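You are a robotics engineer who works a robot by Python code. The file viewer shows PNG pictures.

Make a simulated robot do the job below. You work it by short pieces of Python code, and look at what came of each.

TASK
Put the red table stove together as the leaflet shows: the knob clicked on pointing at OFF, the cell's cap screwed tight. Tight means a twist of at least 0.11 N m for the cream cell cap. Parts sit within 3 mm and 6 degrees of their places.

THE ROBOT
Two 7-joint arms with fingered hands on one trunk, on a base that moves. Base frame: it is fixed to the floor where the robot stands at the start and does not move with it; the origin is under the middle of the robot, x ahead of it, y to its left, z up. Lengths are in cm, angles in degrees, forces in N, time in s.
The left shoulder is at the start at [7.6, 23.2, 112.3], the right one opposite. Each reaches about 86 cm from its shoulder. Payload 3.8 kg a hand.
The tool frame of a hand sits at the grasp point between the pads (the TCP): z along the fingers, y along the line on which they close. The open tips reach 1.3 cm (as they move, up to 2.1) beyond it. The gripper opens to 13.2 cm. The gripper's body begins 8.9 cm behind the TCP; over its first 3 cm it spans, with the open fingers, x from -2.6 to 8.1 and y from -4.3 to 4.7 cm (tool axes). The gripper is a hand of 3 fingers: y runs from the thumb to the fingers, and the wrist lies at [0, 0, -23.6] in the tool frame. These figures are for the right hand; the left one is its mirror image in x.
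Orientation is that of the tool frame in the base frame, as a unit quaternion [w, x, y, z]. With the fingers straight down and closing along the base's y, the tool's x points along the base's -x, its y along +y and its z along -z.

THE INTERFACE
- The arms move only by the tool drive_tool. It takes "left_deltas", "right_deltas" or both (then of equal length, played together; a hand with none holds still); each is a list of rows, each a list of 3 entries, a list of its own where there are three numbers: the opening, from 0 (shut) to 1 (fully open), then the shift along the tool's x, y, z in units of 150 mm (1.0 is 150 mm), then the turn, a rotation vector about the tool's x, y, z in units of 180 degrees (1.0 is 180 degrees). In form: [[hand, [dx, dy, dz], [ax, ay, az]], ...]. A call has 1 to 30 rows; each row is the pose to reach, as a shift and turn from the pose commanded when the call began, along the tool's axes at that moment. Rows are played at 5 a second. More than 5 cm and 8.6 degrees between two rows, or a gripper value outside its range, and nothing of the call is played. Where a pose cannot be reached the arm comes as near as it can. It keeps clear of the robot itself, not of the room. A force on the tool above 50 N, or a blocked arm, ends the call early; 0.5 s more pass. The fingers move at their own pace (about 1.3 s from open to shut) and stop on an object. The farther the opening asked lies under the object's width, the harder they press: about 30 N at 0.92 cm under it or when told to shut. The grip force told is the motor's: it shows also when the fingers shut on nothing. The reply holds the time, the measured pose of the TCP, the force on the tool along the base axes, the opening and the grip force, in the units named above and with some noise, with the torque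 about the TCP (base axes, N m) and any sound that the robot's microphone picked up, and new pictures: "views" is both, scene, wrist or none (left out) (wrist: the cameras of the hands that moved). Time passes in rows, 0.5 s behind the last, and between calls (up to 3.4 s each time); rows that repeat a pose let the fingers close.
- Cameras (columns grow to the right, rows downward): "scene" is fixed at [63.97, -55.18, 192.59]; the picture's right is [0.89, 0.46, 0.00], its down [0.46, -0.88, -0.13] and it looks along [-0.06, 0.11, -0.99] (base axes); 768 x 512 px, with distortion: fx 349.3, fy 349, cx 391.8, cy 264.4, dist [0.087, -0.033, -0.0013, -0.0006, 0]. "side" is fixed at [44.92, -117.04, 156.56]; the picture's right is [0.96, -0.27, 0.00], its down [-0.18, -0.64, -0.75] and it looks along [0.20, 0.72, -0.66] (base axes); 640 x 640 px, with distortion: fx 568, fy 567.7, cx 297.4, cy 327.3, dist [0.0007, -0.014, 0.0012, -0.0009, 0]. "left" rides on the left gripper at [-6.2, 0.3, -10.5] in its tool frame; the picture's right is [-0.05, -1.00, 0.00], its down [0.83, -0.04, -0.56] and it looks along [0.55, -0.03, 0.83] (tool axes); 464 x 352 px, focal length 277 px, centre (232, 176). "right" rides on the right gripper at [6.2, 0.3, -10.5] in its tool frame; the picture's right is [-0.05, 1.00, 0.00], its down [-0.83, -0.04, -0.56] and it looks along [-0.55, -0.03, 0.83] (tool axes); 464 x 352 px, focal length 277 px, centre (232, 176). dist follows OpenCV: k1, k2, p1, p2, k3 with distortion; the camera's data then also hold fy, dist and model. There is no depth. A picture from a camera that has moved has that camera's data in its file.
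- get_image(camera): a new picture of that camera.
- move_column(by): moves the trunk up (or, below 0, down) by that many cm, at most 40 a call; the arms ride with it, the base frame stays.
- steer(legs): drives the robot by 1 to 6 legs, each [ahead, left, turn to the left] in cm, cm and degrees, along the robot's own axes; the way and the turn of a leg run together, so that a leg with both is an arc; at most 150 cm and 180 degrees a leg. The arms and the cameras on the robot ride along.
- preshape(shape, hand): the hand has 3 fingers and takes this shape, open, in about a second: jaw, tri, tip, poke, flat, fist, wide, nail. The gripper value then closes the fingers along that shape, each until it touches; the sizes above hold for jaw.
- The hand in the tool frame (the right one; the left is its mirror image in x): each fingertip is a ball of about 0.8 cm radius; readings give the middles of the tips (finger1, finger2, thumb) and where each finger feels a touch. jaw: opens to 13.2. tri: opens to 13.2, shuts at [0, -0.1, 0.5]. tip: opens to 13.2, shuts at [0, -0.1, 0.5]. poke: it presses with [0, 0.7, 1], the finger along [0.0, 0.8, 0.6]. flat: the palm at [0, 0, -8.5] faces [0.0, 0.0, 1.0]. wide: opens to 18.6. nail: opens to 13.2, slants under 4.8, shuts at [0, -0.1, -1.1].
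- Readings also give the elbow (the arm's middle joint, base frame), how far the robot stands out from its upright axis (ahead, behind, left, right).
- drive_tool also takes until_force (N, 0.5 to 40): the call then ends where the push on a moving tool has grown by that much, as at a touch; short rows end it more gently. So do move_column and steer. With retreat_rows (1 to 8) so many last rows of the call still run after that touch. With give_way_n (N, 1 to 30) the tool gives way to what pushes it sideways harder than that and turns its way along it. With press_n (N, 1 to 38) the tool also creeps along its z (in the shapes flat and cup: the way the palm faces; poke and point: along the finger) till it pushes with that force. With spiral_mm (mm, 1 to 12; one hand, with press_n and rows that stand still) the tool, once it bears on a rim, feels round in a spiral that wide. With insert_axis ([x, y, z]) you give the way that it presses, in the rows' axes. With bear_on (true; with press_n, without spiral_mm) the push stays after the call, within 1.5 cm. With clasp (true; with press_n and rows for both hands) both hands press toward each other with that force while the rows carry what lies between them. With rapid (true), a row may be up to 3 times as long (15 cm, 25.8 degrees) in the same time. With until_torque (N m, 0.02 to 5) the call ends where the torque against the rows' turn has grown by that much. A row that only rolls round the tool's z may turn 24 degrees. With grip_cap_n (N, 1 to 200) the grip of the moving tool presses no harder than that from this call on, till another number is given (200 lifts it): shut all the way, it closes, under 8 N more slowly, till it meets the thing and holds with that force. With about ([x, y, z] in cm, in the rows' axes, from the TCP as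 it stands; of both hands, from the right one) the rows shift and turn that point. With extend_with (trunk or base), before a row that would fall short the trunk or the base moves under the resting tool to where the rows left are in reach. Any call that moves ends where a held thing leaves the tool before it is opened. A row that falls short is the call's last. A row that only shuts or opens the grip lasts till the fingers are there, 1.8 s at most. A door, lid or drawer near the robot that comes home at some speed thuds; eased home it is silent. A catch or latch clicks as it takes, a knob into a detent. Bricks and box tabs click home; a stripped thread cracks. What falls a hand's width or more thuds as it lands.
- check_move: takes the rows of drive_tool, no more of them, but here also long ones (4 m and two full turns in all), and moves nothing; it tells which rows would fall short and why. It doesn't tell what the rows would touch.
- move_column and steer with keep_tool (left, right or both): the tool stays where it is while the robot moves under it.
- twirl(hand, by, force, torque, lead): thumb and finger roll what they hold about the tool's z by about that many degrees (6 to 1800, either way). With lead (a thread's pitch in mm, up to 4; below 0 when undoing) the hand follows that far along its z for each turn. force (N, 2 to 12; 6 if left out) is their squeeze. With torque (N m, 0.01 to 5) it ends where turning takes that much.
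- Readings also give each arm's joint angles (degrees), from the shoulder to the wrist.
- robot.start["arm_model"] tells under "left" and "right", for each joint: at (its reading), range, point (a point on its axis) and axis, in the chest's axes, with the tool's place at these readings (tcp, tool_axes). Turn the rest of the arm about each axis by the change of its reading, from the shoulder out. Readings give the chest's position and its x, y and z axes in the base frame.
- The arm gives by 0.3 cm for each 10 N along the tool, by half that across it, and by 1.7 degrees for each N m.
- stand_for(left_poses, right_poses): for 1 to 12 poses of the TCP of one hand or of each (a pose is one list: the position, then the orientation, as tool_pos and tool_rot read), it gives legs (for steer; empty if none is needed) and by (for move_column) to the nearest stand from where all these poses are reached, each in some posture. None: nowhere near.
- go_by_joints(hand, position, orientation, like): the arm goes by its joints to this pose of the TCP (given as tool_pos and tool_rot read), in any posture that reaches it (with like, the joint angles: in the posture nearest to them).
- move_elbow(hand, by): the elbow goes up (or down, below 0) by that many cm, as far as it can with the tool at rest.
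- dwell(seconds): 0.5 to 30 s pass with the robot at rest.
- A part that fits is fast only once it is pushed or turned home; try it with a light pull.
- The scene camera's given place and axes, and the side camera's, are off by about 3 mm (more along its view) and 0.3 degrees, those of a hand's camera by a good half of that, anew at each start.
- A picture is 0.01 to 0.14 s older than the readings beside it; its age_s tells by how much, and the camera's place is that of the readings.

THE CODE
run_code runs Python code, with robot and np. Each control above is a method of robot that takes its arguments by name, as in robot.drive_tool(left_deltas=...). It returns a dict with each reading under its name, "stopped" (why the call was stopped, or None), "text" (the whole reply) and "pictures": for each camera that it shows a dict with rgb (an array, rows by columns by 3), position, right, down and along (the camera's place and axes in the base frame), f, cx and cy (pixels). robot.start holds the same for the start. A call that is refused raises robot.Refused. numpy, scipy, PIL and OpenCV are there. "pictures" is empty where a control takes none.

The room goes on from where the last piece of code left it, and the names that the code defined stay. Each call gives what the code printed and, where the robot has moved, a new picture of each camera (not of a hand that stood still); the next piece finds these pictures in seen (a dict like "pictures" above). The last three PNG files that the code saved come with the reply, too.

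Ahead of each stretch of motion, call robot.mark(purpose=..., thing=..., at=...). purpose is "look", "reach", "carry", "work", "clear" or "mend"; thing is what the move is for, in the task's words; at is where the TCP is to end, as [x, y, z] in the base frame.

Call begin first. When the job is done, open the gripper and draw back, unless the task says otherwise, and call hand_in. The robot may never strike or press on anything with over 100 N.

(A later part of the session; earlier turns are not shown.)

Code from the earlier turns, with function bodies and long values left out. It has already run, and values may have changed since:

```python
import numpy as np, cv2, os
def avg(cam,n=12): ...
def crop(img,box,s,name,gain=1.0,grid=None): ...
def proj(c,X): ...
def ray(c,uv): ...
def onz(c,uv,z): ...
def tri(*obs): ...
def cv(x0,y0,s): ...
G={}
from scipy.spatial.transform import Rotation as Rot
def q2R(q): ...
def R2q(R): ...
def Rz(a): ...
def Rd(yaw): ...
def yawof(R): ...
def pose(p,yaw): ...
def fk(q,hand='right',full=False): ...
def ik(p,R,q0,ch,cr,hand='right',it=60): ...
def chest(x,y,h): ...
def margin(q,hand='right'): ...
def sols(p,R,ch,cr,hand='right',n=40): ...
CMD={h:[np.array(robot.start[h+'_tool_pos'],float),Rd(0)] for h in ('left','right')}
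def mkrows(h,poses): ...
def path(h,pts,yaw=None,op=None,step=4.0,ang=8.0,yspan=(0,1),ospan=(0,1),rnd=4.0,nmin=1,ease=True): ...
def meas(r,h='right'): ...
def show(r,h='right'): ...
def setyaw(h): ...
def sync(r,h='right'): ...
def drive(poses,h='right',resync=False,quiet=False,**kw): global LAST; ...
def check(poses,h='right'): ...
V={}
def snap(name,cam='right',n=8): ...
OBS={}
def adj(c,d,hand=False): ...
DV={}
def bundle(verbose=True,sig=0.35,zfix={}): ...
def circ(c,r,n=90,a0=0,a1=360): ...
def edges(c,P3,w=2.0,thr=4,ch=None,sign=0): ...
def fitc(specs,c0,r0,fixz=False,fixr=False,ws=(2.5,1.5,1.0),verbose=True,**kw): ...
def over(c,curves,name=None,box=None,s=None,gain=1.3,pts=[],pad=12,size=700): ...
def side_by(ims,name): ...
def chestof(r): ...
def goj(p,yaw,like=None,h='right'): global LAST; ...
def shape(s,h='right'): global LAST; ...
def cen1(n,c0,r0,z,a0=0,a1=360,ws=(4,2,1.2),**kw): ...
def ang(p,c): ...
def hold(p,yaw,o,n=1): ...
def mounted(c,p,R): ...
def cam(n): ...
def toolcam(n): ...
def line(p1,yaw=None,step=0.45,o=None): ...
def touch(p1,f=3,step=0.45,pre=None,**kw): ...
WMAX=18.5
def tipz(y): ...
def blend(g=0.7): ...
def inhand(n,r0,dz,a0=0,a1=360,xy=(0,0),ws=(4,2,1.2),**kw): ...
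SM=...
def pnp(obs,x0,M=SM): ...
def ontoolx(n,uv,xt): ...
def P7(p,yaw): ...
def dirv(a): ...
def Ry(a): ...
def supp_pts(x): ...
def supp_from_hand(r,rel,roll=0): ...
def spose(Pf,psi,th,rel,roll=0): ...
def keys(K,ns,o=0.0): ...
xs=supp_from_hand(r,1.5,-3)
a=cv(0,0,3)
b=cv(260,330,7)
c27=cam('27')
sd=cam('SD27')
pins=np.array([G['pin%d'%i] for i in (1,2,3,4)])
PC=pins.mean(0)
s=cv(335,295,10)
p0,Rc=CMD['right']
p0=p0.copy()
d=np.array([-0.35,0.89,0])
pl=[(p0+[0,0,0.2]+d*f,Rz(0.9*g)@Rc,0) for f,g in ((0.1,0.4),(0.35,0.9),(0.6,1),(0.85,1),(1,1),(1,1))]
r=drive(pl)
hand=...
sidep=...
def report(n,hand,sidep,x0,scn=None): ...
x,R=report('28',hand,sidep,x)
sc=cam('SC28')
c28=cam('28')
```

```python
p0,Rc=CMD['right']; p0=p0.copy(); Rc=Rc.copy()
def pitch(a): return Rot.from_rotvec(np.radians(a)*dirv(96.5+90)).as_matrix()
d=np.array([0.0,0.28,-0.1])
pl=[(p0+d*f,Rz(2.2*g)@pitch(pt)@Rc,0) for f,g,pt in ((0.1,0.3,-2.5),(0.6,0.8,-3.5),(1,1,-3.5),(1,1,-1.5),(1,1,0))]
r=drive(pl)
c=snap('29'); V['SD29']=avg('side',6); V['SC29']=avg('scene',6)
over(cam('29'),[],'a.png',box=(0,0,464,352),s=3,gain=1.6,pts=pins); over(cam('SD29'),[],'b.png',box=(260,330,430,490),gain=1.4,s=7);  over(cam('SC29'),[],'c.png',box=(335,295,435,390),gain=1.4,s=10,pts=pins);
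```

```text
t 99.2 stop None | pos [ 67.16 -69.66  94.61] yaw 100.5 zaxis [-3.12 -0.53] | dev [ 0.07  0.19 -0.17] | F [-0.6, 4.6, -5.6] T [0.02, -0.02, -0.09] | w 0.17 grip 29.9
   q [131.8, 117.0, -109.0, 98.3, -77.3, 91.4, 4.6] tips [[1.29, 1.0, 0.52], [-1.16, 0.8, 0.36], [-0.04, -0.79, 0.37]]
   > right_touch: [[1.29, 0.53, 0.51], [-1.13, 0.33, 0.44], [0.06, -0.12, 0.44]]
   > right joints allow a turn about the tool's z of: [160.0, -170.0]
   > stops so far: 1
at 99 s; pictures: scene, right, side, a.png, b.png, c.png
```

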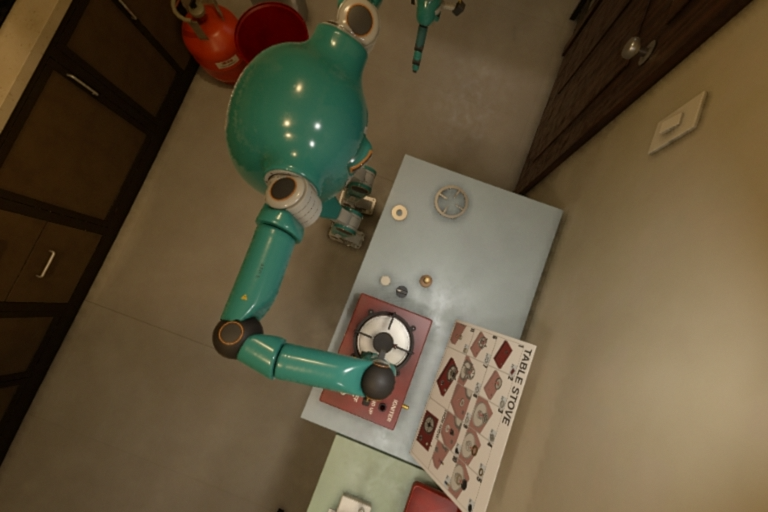

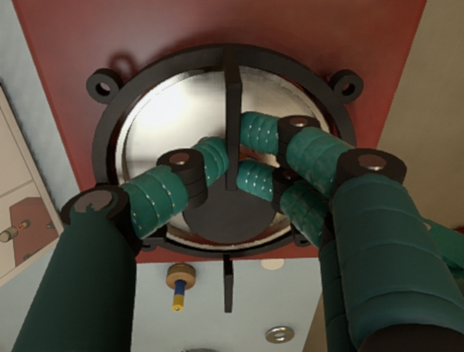

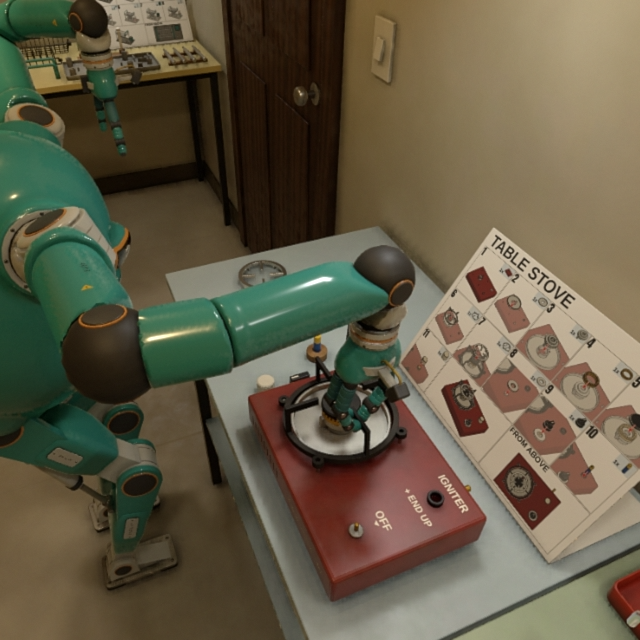

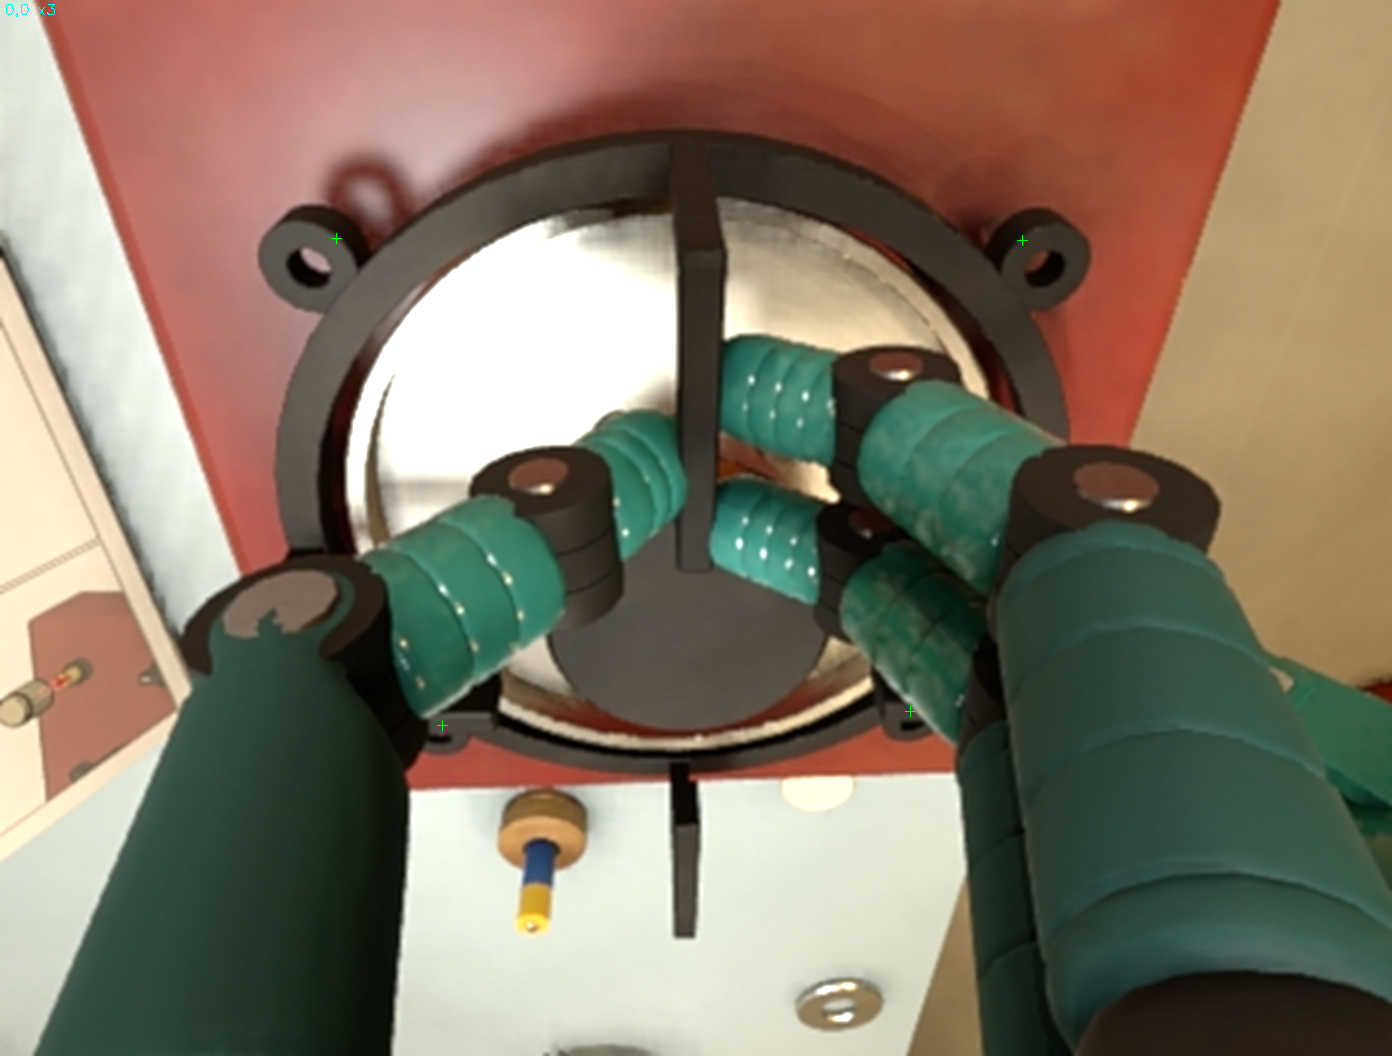

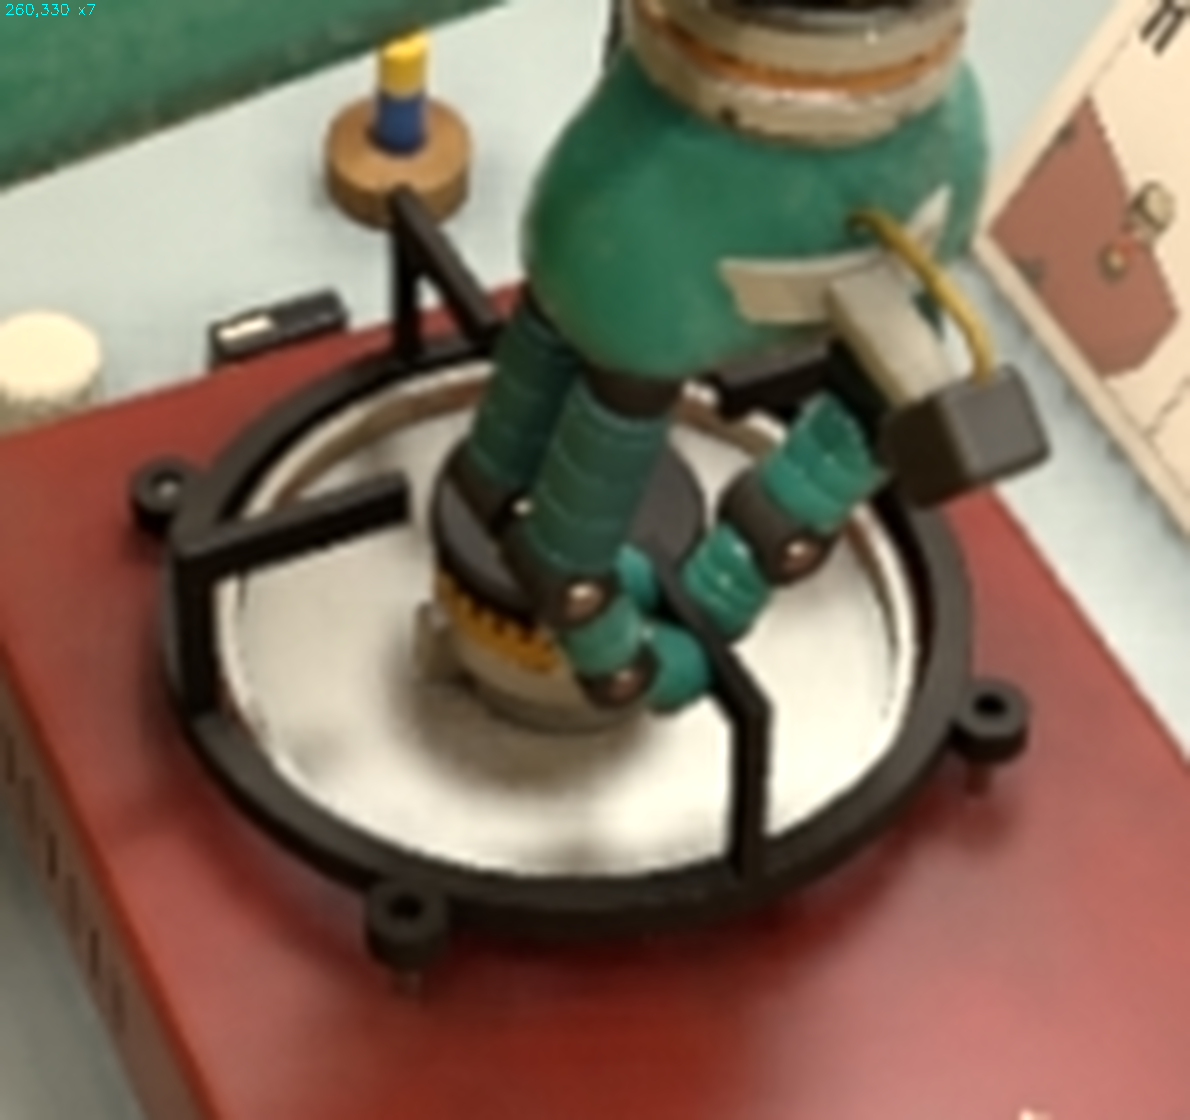

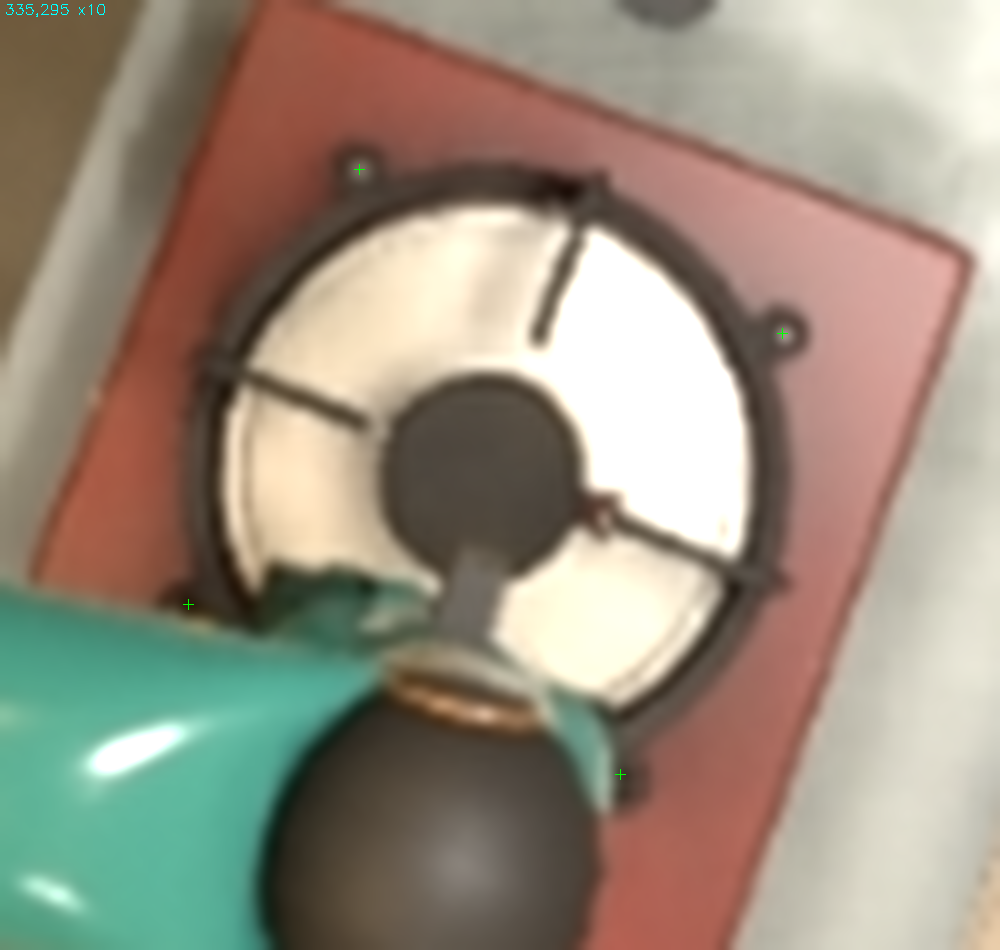

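```python
p0,Rc=CMD['right']; p0=p0.copy(); Rc=Rc.copy()
p1=np.array([67.10,-70.12,92.85])
pl=[(np.r_[p0[:2]+(p1[:2]-p0[:2])*g,p0[2]+(p1[2]-p0[2])*f],Rz(-1.9*min(1,f*2))@Rc,0) for f,g in ((0.17,-0.2),(0.34,0.1),(0.5,0.35),(0.67,0.6),(0.84,0.85),(1,1),(1.15,1))]
r=drive(pl,until_force=14)
c=snap('30'); V['SD30']=avg('side',6); V['SC30']=avg('scene',6)
over(cam('30'),[],'a.png',box=(0,0,464,352),s=3,gain=1.6,pts=pins); over(cam('SD30'),[],'b.png',box=(260,330,430,490),gain=1.4,s=7);
```

```text
t 100.8 stop None | pos [ 67.1  -70.12  93.01] yaw 99.0 zaxis [-2.66 -0.29] | dev [0.   0.   0.45] | F [1.3, -1.8, 9.7] T [0.1, 0.03, 0.02] | w 0.19 grip 29.8
   q [135.2, 117.3, -114.8, 98.0, -78.0, 88.8, 5.3] tips [[1.25, 0.89, 0.55], [-1.16, 0.8, 0.36], [-0.04, -0.79, 0.37]]
   > right_touch: [[1.22, 0.45, 0.39], [-1.13, 0.26, 0.43], [0.03, -0.19, 0.38]]
   > right joints allow a turn about the tool's z of: [160.0, -170.0]
   > stops so far: 1
at 101 s; pictures: scene, right, side, a.png, b.png
```

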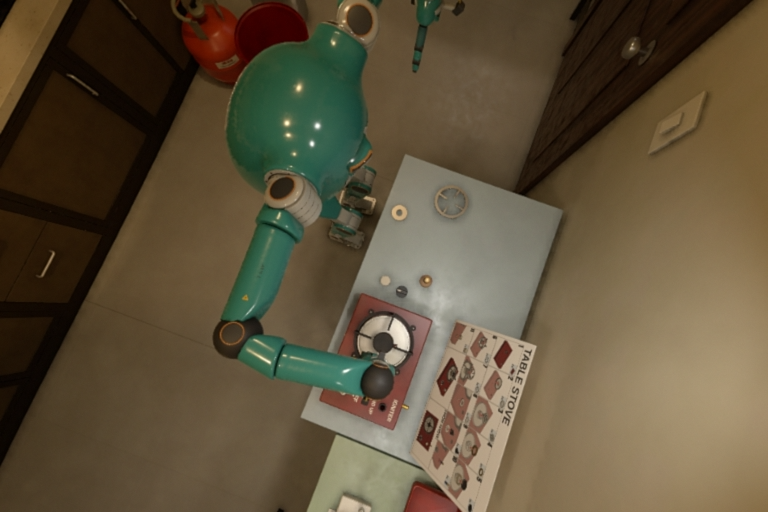

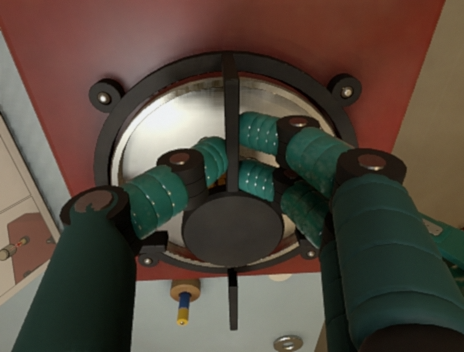

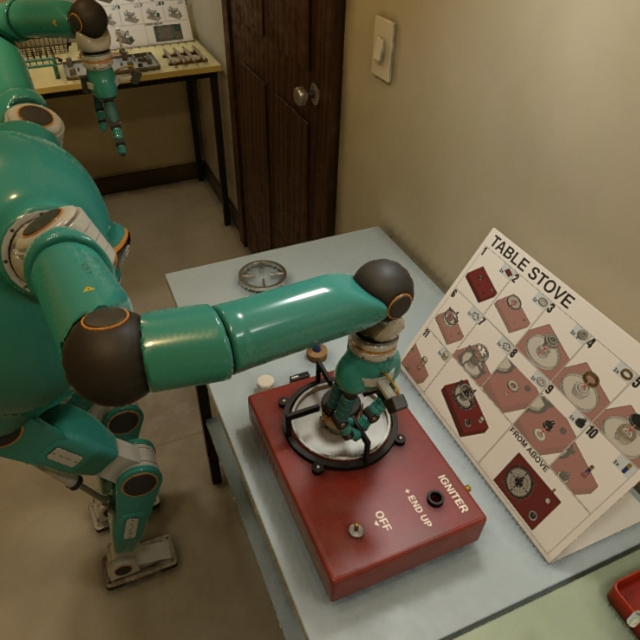

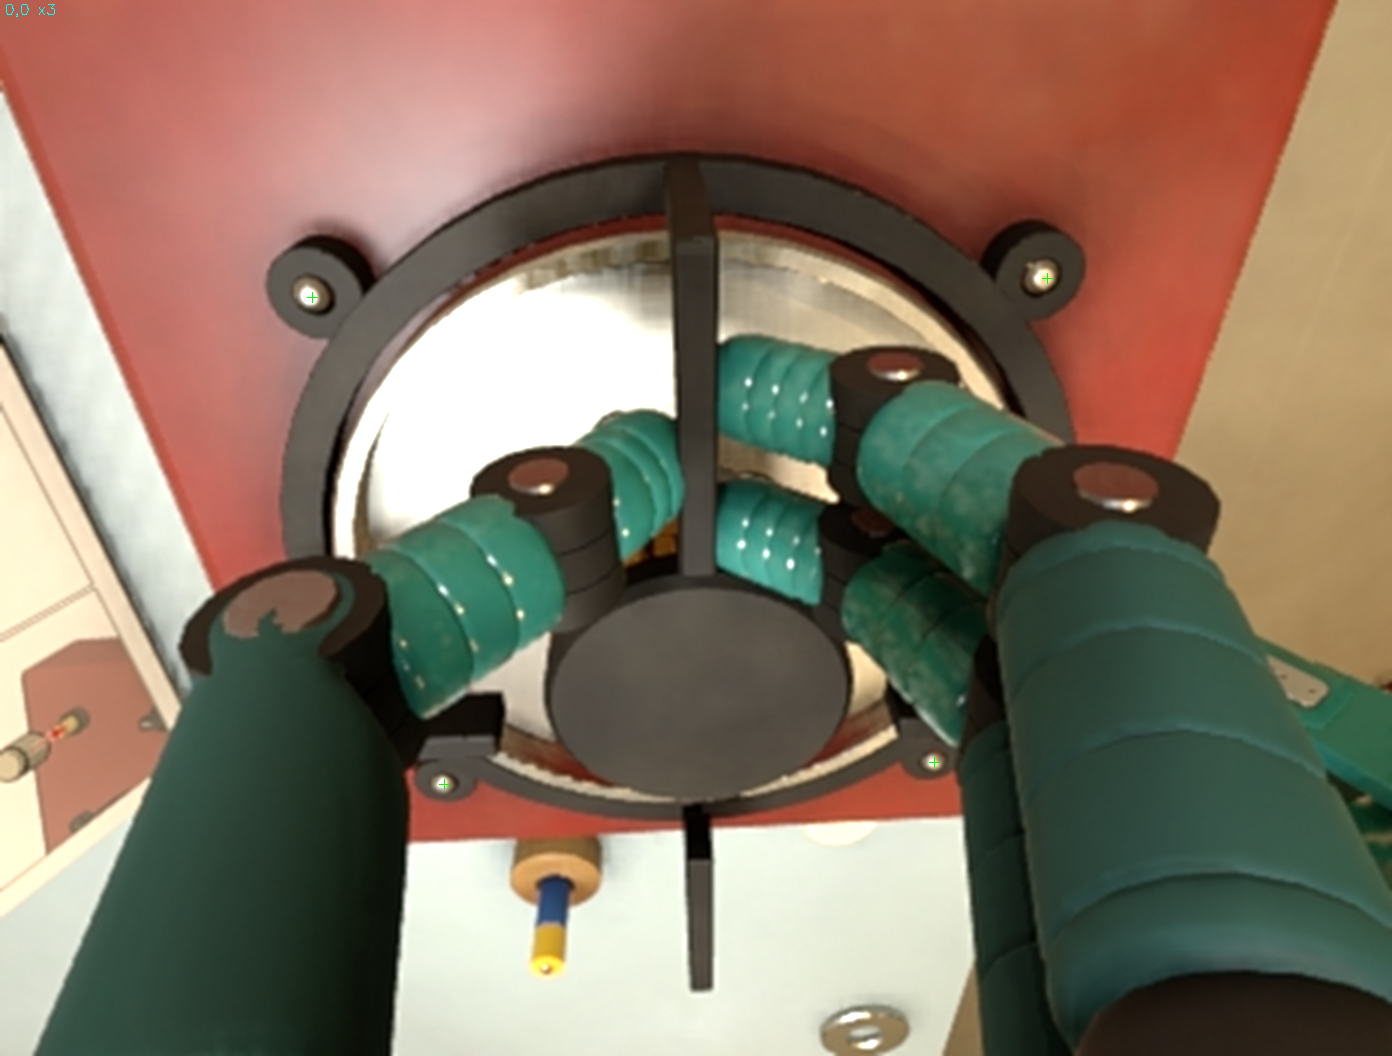

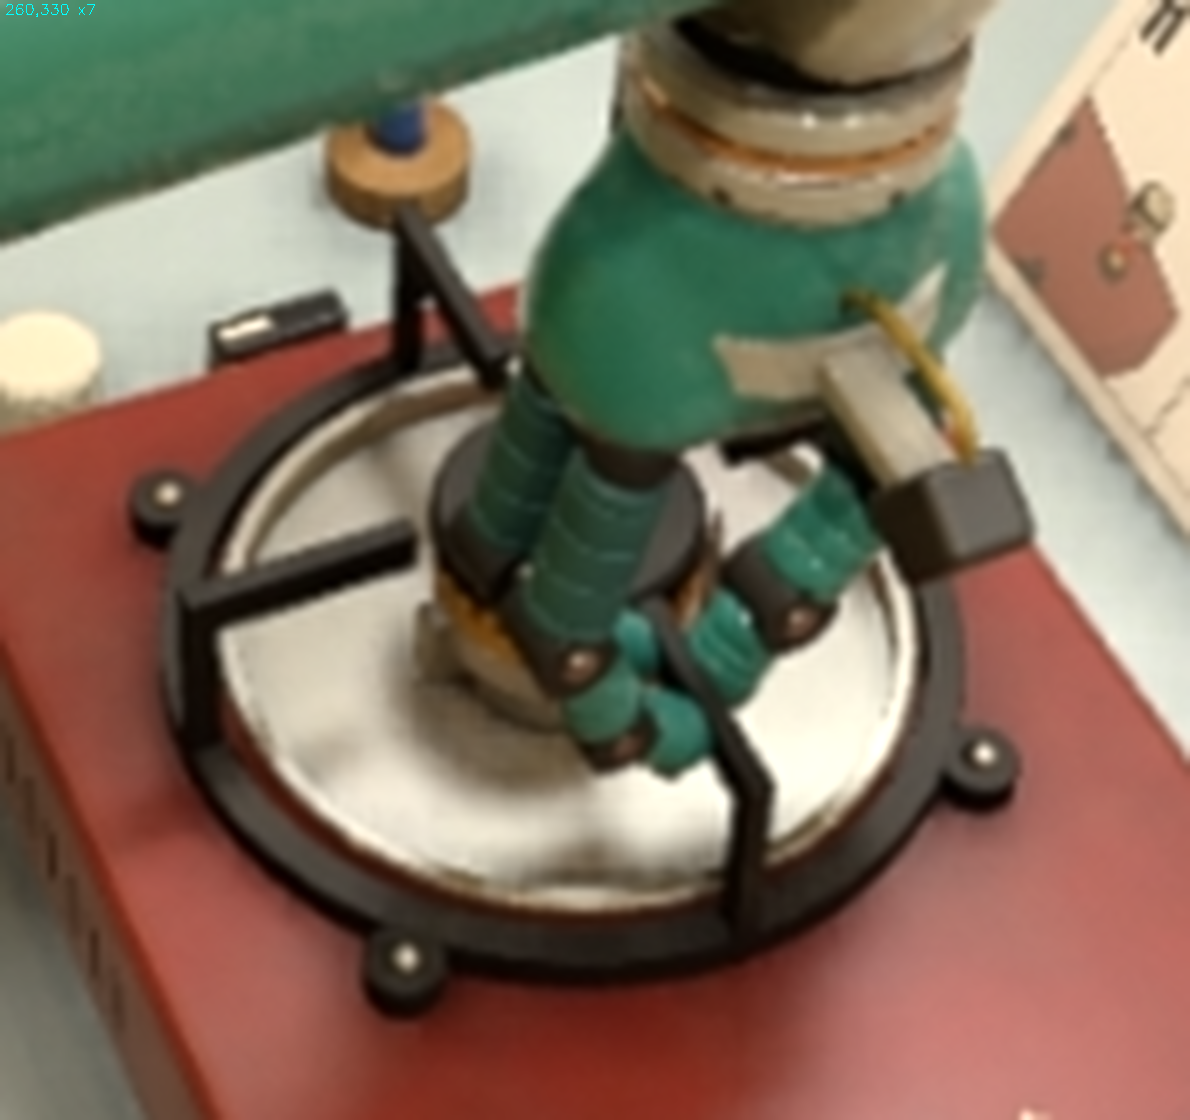

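```python
for k,q in {'pin3':(310,295),'pin4':(1043,277),'pin2':(442,783),'pin1':(934,762),'celltop':(545,968),'bezel':(865,1027)}.items(): OBS[k]['30']=a(*q)
bundle(False,zfix={'trayhole':(80.15,0.1)})
c2,c10,c18,c25,sc,sd=[cam(n) for n in ('2','10','18','25','SC','SD')]
Ro=fitc([(c10,10,170),(c2,70,200),(sc,0,360),(sd,20,150)],[65.35,-15.45,81.25],5.3,ws=(2,1,1))
Ri=fitc([(c10,200,340),(c2,-100,10),(c18,130,250),(c25,150,350)],Ro[:3],4.5,ws=(2,1,1))
b=cv(120,240,5)
for q in ((440,257),(586,277),(742,305),(880,326),(690,248),(738,152),(634,342),(599,418)): print(ang(onz(c10,b(*q),Ro[2]),Ro))
for q in ((505,126),(547,106)): print('peg',[(z,ang(onz(c10,b(*q),z),Ro)) for z in (80.5,80.7)])
for q in ((175,73),(226,137)): print('peg18',[(z,ang(onz(c18,a(*q),z),Ro)) for z in (80.5,80.7)])
side_by([over(c,[circ(Ro[:3],Ro[3]),circ(Ri[:3],Ri[3]),circ(Ro[:3]-[0,0,0.7],Ro[3])],gain=1.5,size=700,pad=6) for c in (c10,c25)],'a.png')
```

```text
{'SC': array([-0.03,  0.07,  0.13, -0.23,  0.04, -0.02]), 'SD': array([-0.02, -0.09,  0.26, -0.14,  0.02, -0.07]), 'H': array([ 0.08, -0.05,  0.05, -0.26,  0.03,  0.12])} {'0': array([-0.02, -0.01,  0.  , -0.01, -0.02, -0.01]), '1': array([-0.06, -0.05, -0.12,  0.03, -0.01, -0.03]), '10': array([-0.04, -0.01, -0.17, -0.05, -0.07,  0.03]), '2': array([ 0.07,  0.01,  0.06,  0.1 , -0.01,  0.03]), '22': array([ 0.03, -0.02,  0.1 ,  0.04,  0.01, -0.01]), '26': array([ 0.02,  0.  , -0.02, -0.01,  0.01,  0.01]), '27': array([ 0.01,  0.07, -0.04, -0.11,  0.02,  0.03]), '3': array([ 0.03, -0.05,  0.06,  0.03,  0.01, -0.  ]), '30': array([ 0.02,  0.01, -0.02, -0.05,  0.05,  0.  ]), '4': array([-0.1 ,  0.03, -0.02, -0.01, -0.03,  0.02]), '8': array([ 0.04,  0.02,  0.12, -0.02,  0.03, -0.01]), '9': array([ 0.04, -0.01,  0.04,  0.  ,  0.02, -0.01])}
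circle [ 65.45 -15.35  80.95   5.47] n 151 med 0.19
circle [ 65.6  -15.48  80.95   4.63] n 74 med 0.27
(-2.3309435001864807, 4.466491976601466)
(7.563883969343138, 1.4559612082243452)
(156.4832542845474, 2.1034519725412033)
(165.4548662139985, 5.162185996494781)
(-116.88372496590125, 1.1359472597909672)
(-102.53975912511663, 4.200473985683914)
(87.14448257746369, 2.444041265804055)
(85.18185527165116, 5.588654850536174)
peg [(80.5, (-47.47475993502077, 5.167998001574838)), (80.7, (-49.16660592921516, 5.370178657019066))]
peg [(80.5, (-58.31224087788579, 5.255014501079953)), (80.7, (-59.42910019259986, 5.480052396033057))]
peg18 [(80.5, (-136.92603628924078, 5.713713212876645)), (80.7, (-137.4123089083301, 5.813678129944109))]
peg18 [(80.5, (-147.2886524539346, 5.677257535104245)), (80.7, (-147.45154275734424, 5.783503402803716))]
at 101 s; pictures: a.png
```

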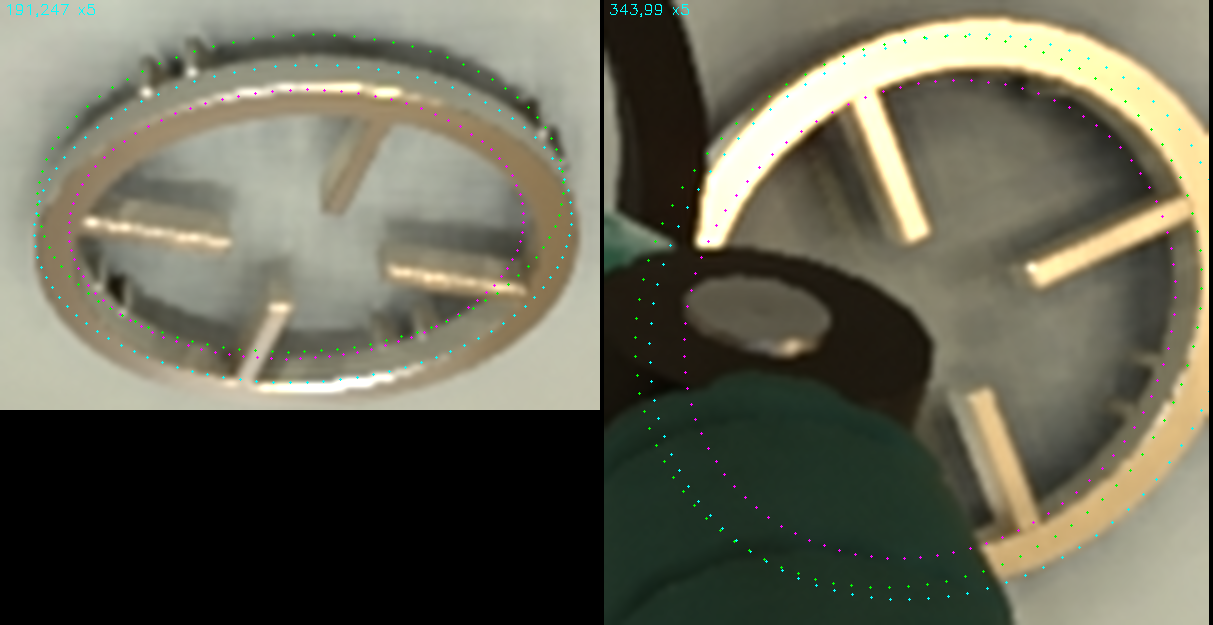

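```python
p0,Rc=CMD['right']; p0=p0+[0,0,0.35]; Rc=Rc.copy()
robot.mark(purpose='clear',thing='pan support',at=[float(p0[0]),float(p0[1]),99])
r=drive([(p0,Rc,2.6/WMAX)],quiet=True)
robot.mark(purpose='reach',thing='small-pot ring',at=[65.4,-15.45,81.5])
pl=path('right',[[p0[0],p0[1],100],[65.4,-15.45,96],[65.4,-15.45,85]],yaw=81.5,op=13.0/WMAX,yspan=(0.2,0.8),ospan=(0.25,0.8),rnd=7,step=4)
r=drive(pl)
c=snap('31'); c31=cam('31'); V['SD31']=avg('side',6); V['SC31']=avg('scene',6)
Ro=fitc([(c31,0,160)],[65.4,-15.45,81.35],5.35,fixz=True,ws=(4,2,1)); Ri=fitc([(c31,170,350)],Ro[:3],4.55,fixz=True,ws=(4,2,1))
over(c31,[circ(Ro[:3],Ro[3]),circ(Ri[:3],Ri[3])],'a.png',box=(100,0,370,250),s=5,gain=1.4);
over(cam('SD31'),[],'b.png',box=(260,330,430,490),gain=1.4,s=6);
```

```text
t 105.7 stop None | pos [ 65.3  -15.62  84.99] yaw 81.2 zaxis [-0.47  0.2 ] | dev [-0.1  -0.17 -0.01] | F [-0.1, 0.1, -0.1] T [0.0, -0.01, 0.0] | w 13.18 grip 0.0
   q [133.0, 39.9, -108.7, 101.7, -70.6, 60.6, 98.0] tips [[1.13, 7.39, 0.57], [-1.21, 7.34, 0.5], [0.0, -7.49, 0.45]]
   > right joints allow a turn about the tool's z of: [110.0, -270.0]
   > stops so far: 1
circle [ 65.29 -15.73  81.35   5.42] n 40 med 0.12
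circle [ 65.29 -15.73  81.35   4.65] n 43 med 0.14
at 106 s; pictures: scene, right, side, a.png, b.png
```

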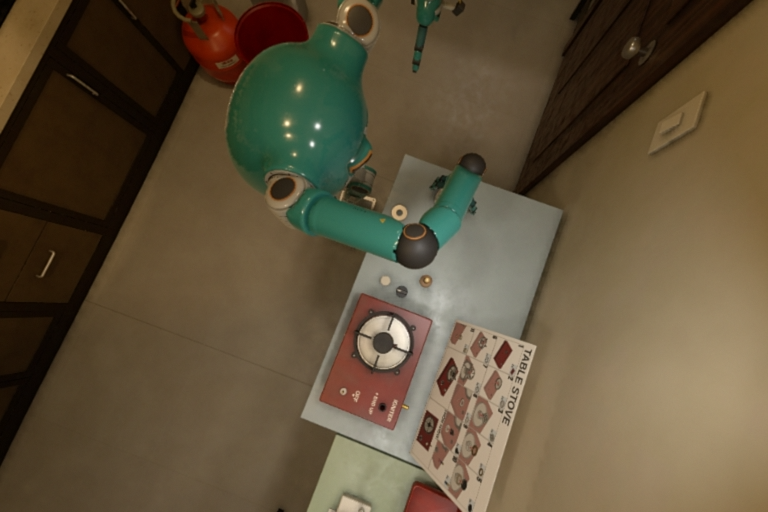

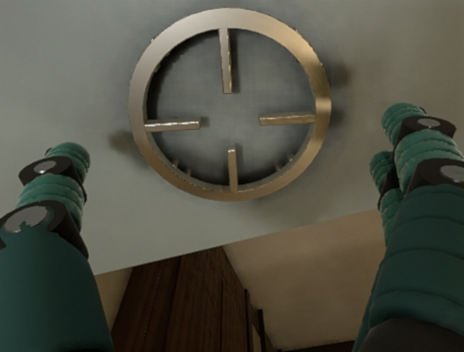

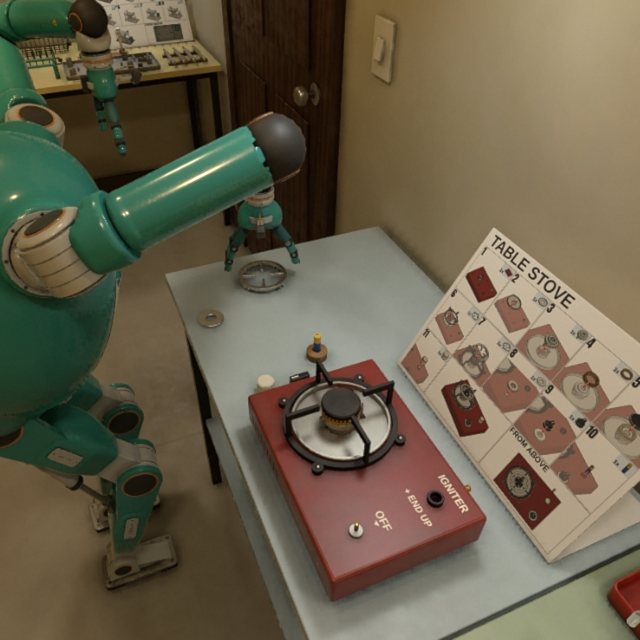

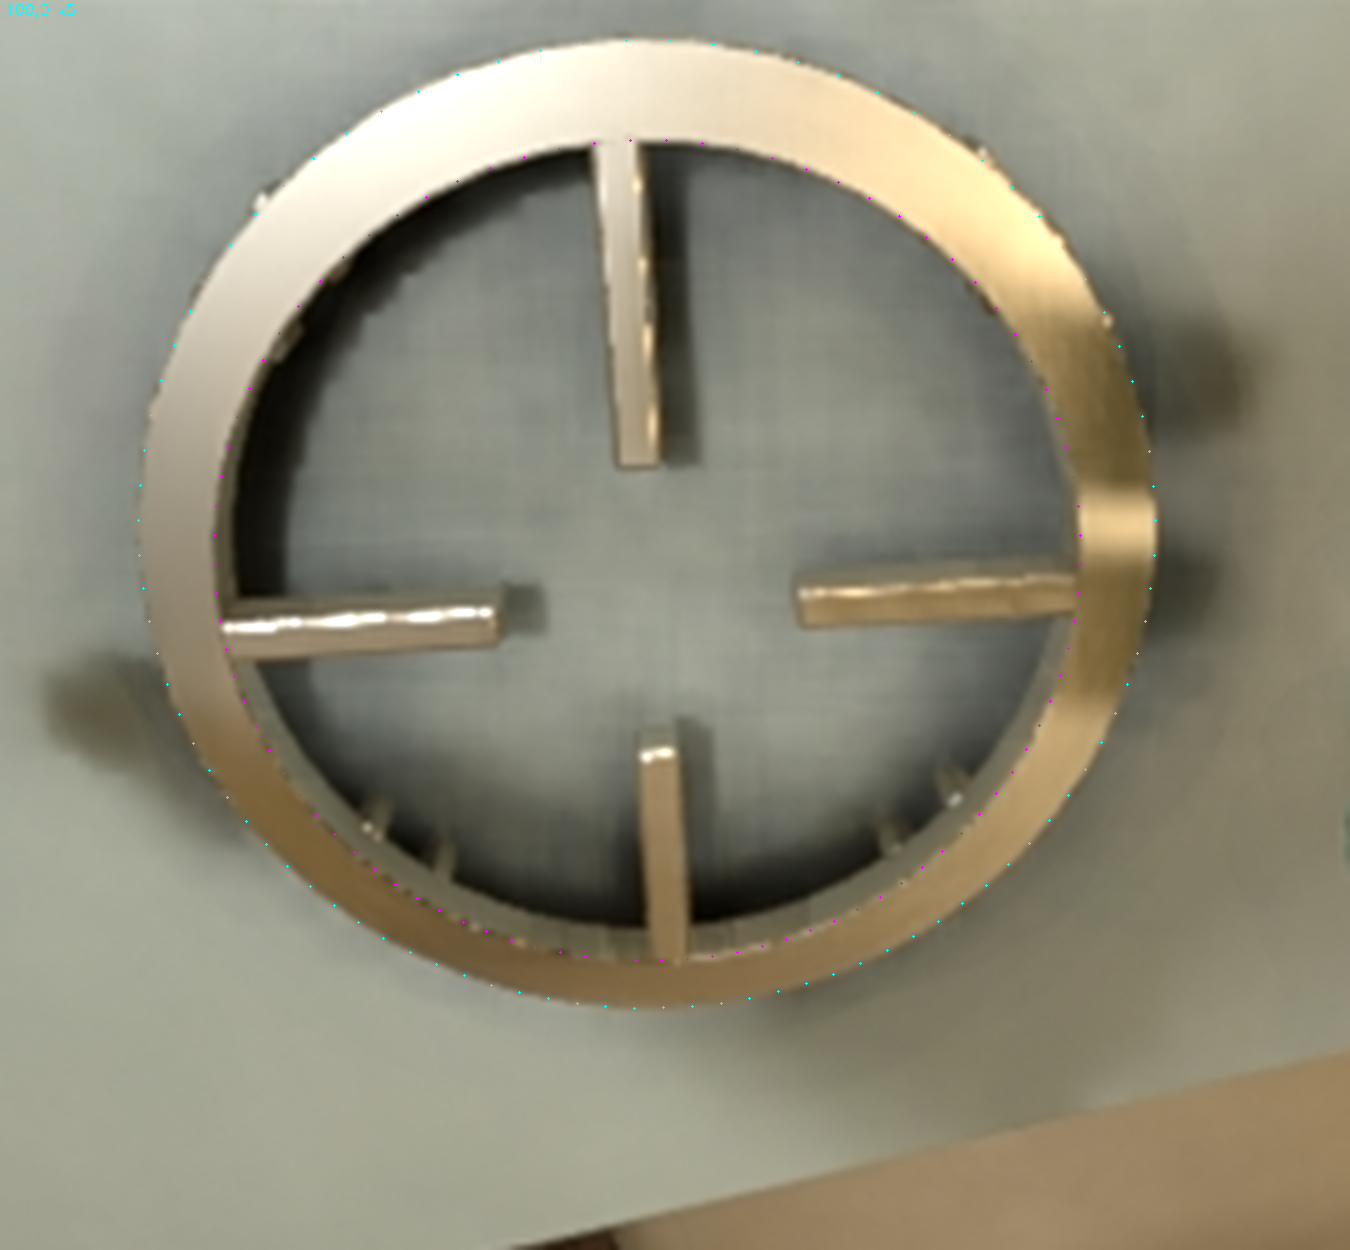

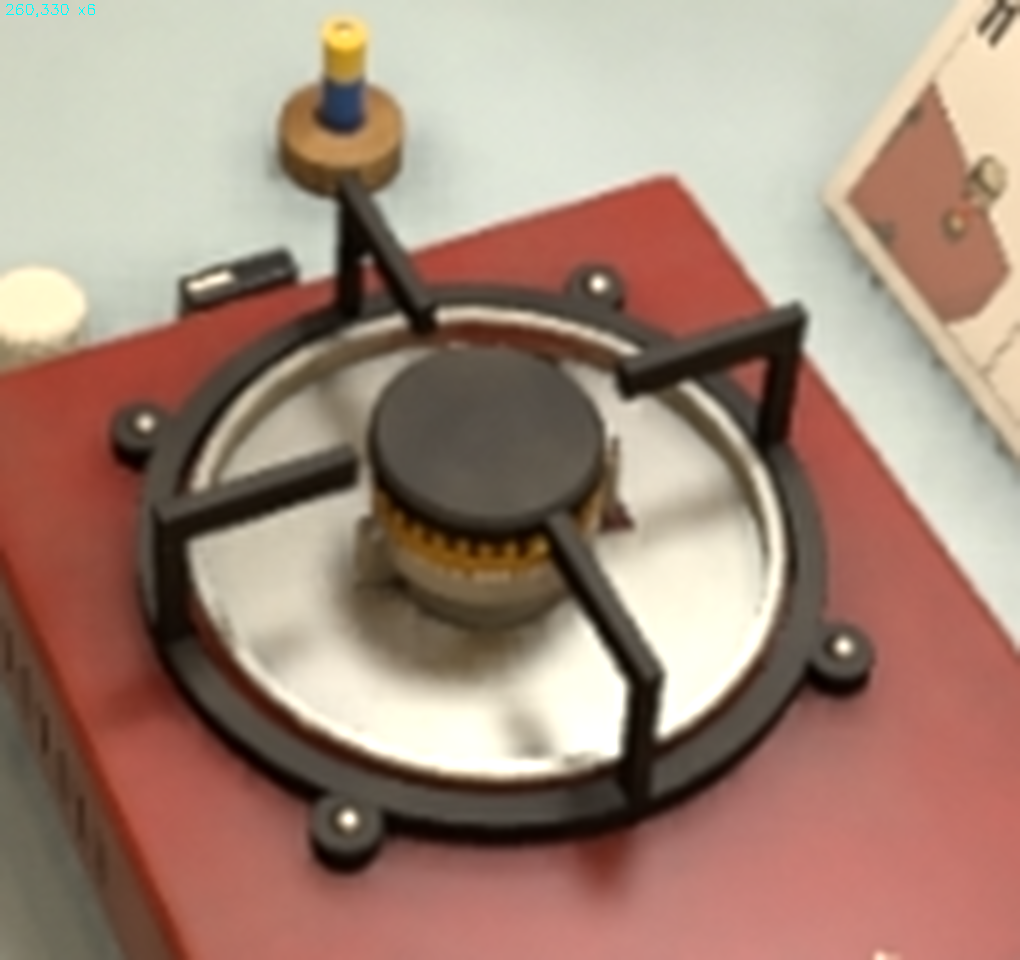

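```python
s31=cv(100,0,5); s10=cv(120,240,5); s25=cv(0,0,3)
OBS['spS']={'31':s31(638,467),'10':s10(689,249),'25':s25(1217,441)}
OBS['spE']={'31':s31(497,628),'10':s10(586,279)}
OBS['spW']={'31':s31(799,609),'10':s10(742,306),'25':s25(1285,463)}
OBS['spN']={'31':s31(657,752),'10':s10(634,342),'25':s25(1251,532)}
bundle(False,zfix={'trayhole':(80.15,0.1)})
for k in ('spS','spE','spW','spN'): print(k,G[k])
zr=np.mean([G[k][2] for k in ('spS','spE','spW','spN')]); c31=cam('31')
Ro=fitc([(c31,0,160)],[65.3,-15.7,zr],5.42,fixz=True,ws=(3,2,1))
print(ang(onz(c31,s31(668,960),zr),onz(c31,s31(616,142),zr)),ang(onz(c31,s31(225,642),zr),onz(c31,s31(1078,598),zr)))
for q in ((371,829),(440,868),(893,848),(955,799)): print(ang(onz(c31,s31(*q),zr-0.65),Ro))
print(DV['31'])
```

```text
{'SC': array([-0.03,  0.07,  0.14, -0.24,  0.03, -0.04]), 'SD': array([-0.  , -0.1 ,  0.26, -0.15,  0.01, -0.1 ]), 'H': array([ 0.07, -0.05,  0.06, -0.24,  0.05,  0.08])} {'0': array([-0.04, -0.01, -0.  , -0.02, -0.03, -0.01]), '1': array([-0.07, -0.05, -0.12,  0.02, -0.02, -0.03]), '10': array([-0.02, -0.02, -0.16, -0.04, -0.06,  0.01]), '2': array([ 0.08,  0.01,  0.06,  0.1 , -0.01,  0.03]), '22': array([ 0.04, -0.03,  0.1 ,  0.04,  0.01, -0.01]), '25': array([ 0.03, -0.04, -0.04,  0.02,  0.03, -0.01]), '26': array([ 0.01,  0.  , -0.02, -0.01,  0.01,  0.01]), '27': array([ 0.01,  0.07, -0.04, -0.11,  0.02,  0.03]), '3': array([ 0.04, -0.05,  0.06,  0.03,  0.02, -0.  ]), '30': array([ 0.02, -0.  , -0.02, -0.05,  0.05,  0.01]), '31': array([-0.1 ,  0.07,  0.02, -0.02, -0.03,  0.  ]), '4': array([-0.09,  0.02, -0.02, -0.01, -0.03,  0.01]), '8': array([ 0.05,  0.03,  0.12, -0.02,  0.03, -0.01]), '9': array([ 0.04, -0.  ,  0.04,  0.  ,  0.02, -0.01])}
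spS [ 65.17 -17.43  81.64]
spE [ 67.02 -16.01  81.52]
spW [ 63.8  -15.6   81.63]
spN [ 65.67 -14.23  81.64]
circle [ 65.41 -15.78  81.61   5.33] n 40 med 0.12
(81.31708522833544, 9.11462016962116) (-8.839301467296567, 9.12811992904346)
(29.484931518195637, 4.5510292875101195)
(41.96304950513685, 4.4409615501674375)
(120.57649600820211, 4.4887174165771215)
(133.08233878528398, 4.539687239646226)
[-0.1   0.07  0.02 -0.02 -0.03  0.  ]
at 106 s; pictures: none, as the robot has not moved
```

```python
blend(0.4)
B=np.array([65.33,-15.78,81.65])
pl=path('right',[B],yaw=81.4,op=12.2/WMAX,step=1.4)
r=drive(pl+hold(B,81.4,9.0/WMAX,3),grip_cap_n=20)
c=snap('32'); k32=inhand('32',5.35,-0.08,-60,60,fixz=True,fixr=True)
if r['right_finger_force']>10 and r['right_width']>9.5:
    p0=CMD['right'][0].copy()
    robot.mark(purpose='carry',thing='small-pot ring',at=[66.42,-64.92,93.85])
    pl=path('right',[[p0[0],p0[1],92],[66,-40,98],[PC[0],PC[1],98.5],[PC[0],PC[1],95.4]],yaw=51.5,yspan=(0.15,0.8),rnd=7,step=3.2)
    r=drive(pl+pl[-1:])
    c=snap('33'); c33=cam('33'); V['SD33']=avg('side',6)
    over(c33,[],'a.png',box=(0,0,464,352),s=3,gain=1.4,pts=list(pins));over(cam('SD33'),[],'b.png',box=(280,340,410,470),gain=1.4,s=8);
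```

```text
t 108.2 stop None | pos [ 65.36 -15.7   81.6 ] yaw 81.1 zaxis [-0.46  0.36] | dev [ 0.03  0.08 -0.05] | F [-0.6, -0.4, 0.8] T [0.03, 0.02, 0.0] | w 10.53 grip 19.5
   q [130.5, 37.8, -111.6, 101.1, -73.2, 56.7, 99.0] tips [[1.21, 5.89, 0.59], [-1.15, 6.02, 0.58], [0.01, -5.81, 0.51]]
   > right_touch: [[1.07, 5.48, 0.61], [-1.12, 5.46, 0.63], [-0.13, -5.29, 0.54]]
   > right joints allow a turn about the tool's z of: [100.0, -270.0]
   > stops so far: 1
circle [-0.08  0.15 -0.08  5.35] n 30 med 0.16
t 112.9 stop None | pos [ 66.4  -64.83  95.22] yaw 51.4 zaxis [-0.2   0.16] | dev [-0.02  0.09 -0.18] | F [-0.2, 0.3, -1.3] T [0.03, 0.0, -0.02] | w 10.47 grip 19.7
   q [138.5, 118.5, -111.9, 108.2, -78.1, 90.4, 63.3] tips [[1.21, 5.89, 0.59], [-1.15, 6.02, 0.58], [0.01, -5.81, 0.51]]
   > right_touch: [[1.08, 5.38, 0.62], [-1.07, 5.44, 0.63], [-0.09, -5.21, 0.48]]
   > right joints allow a turn about the tool's z of: [100.0, -230.0]
   > stops so far: 1
at 113 s; pictures: scene, right, side, a.png, b.png
```

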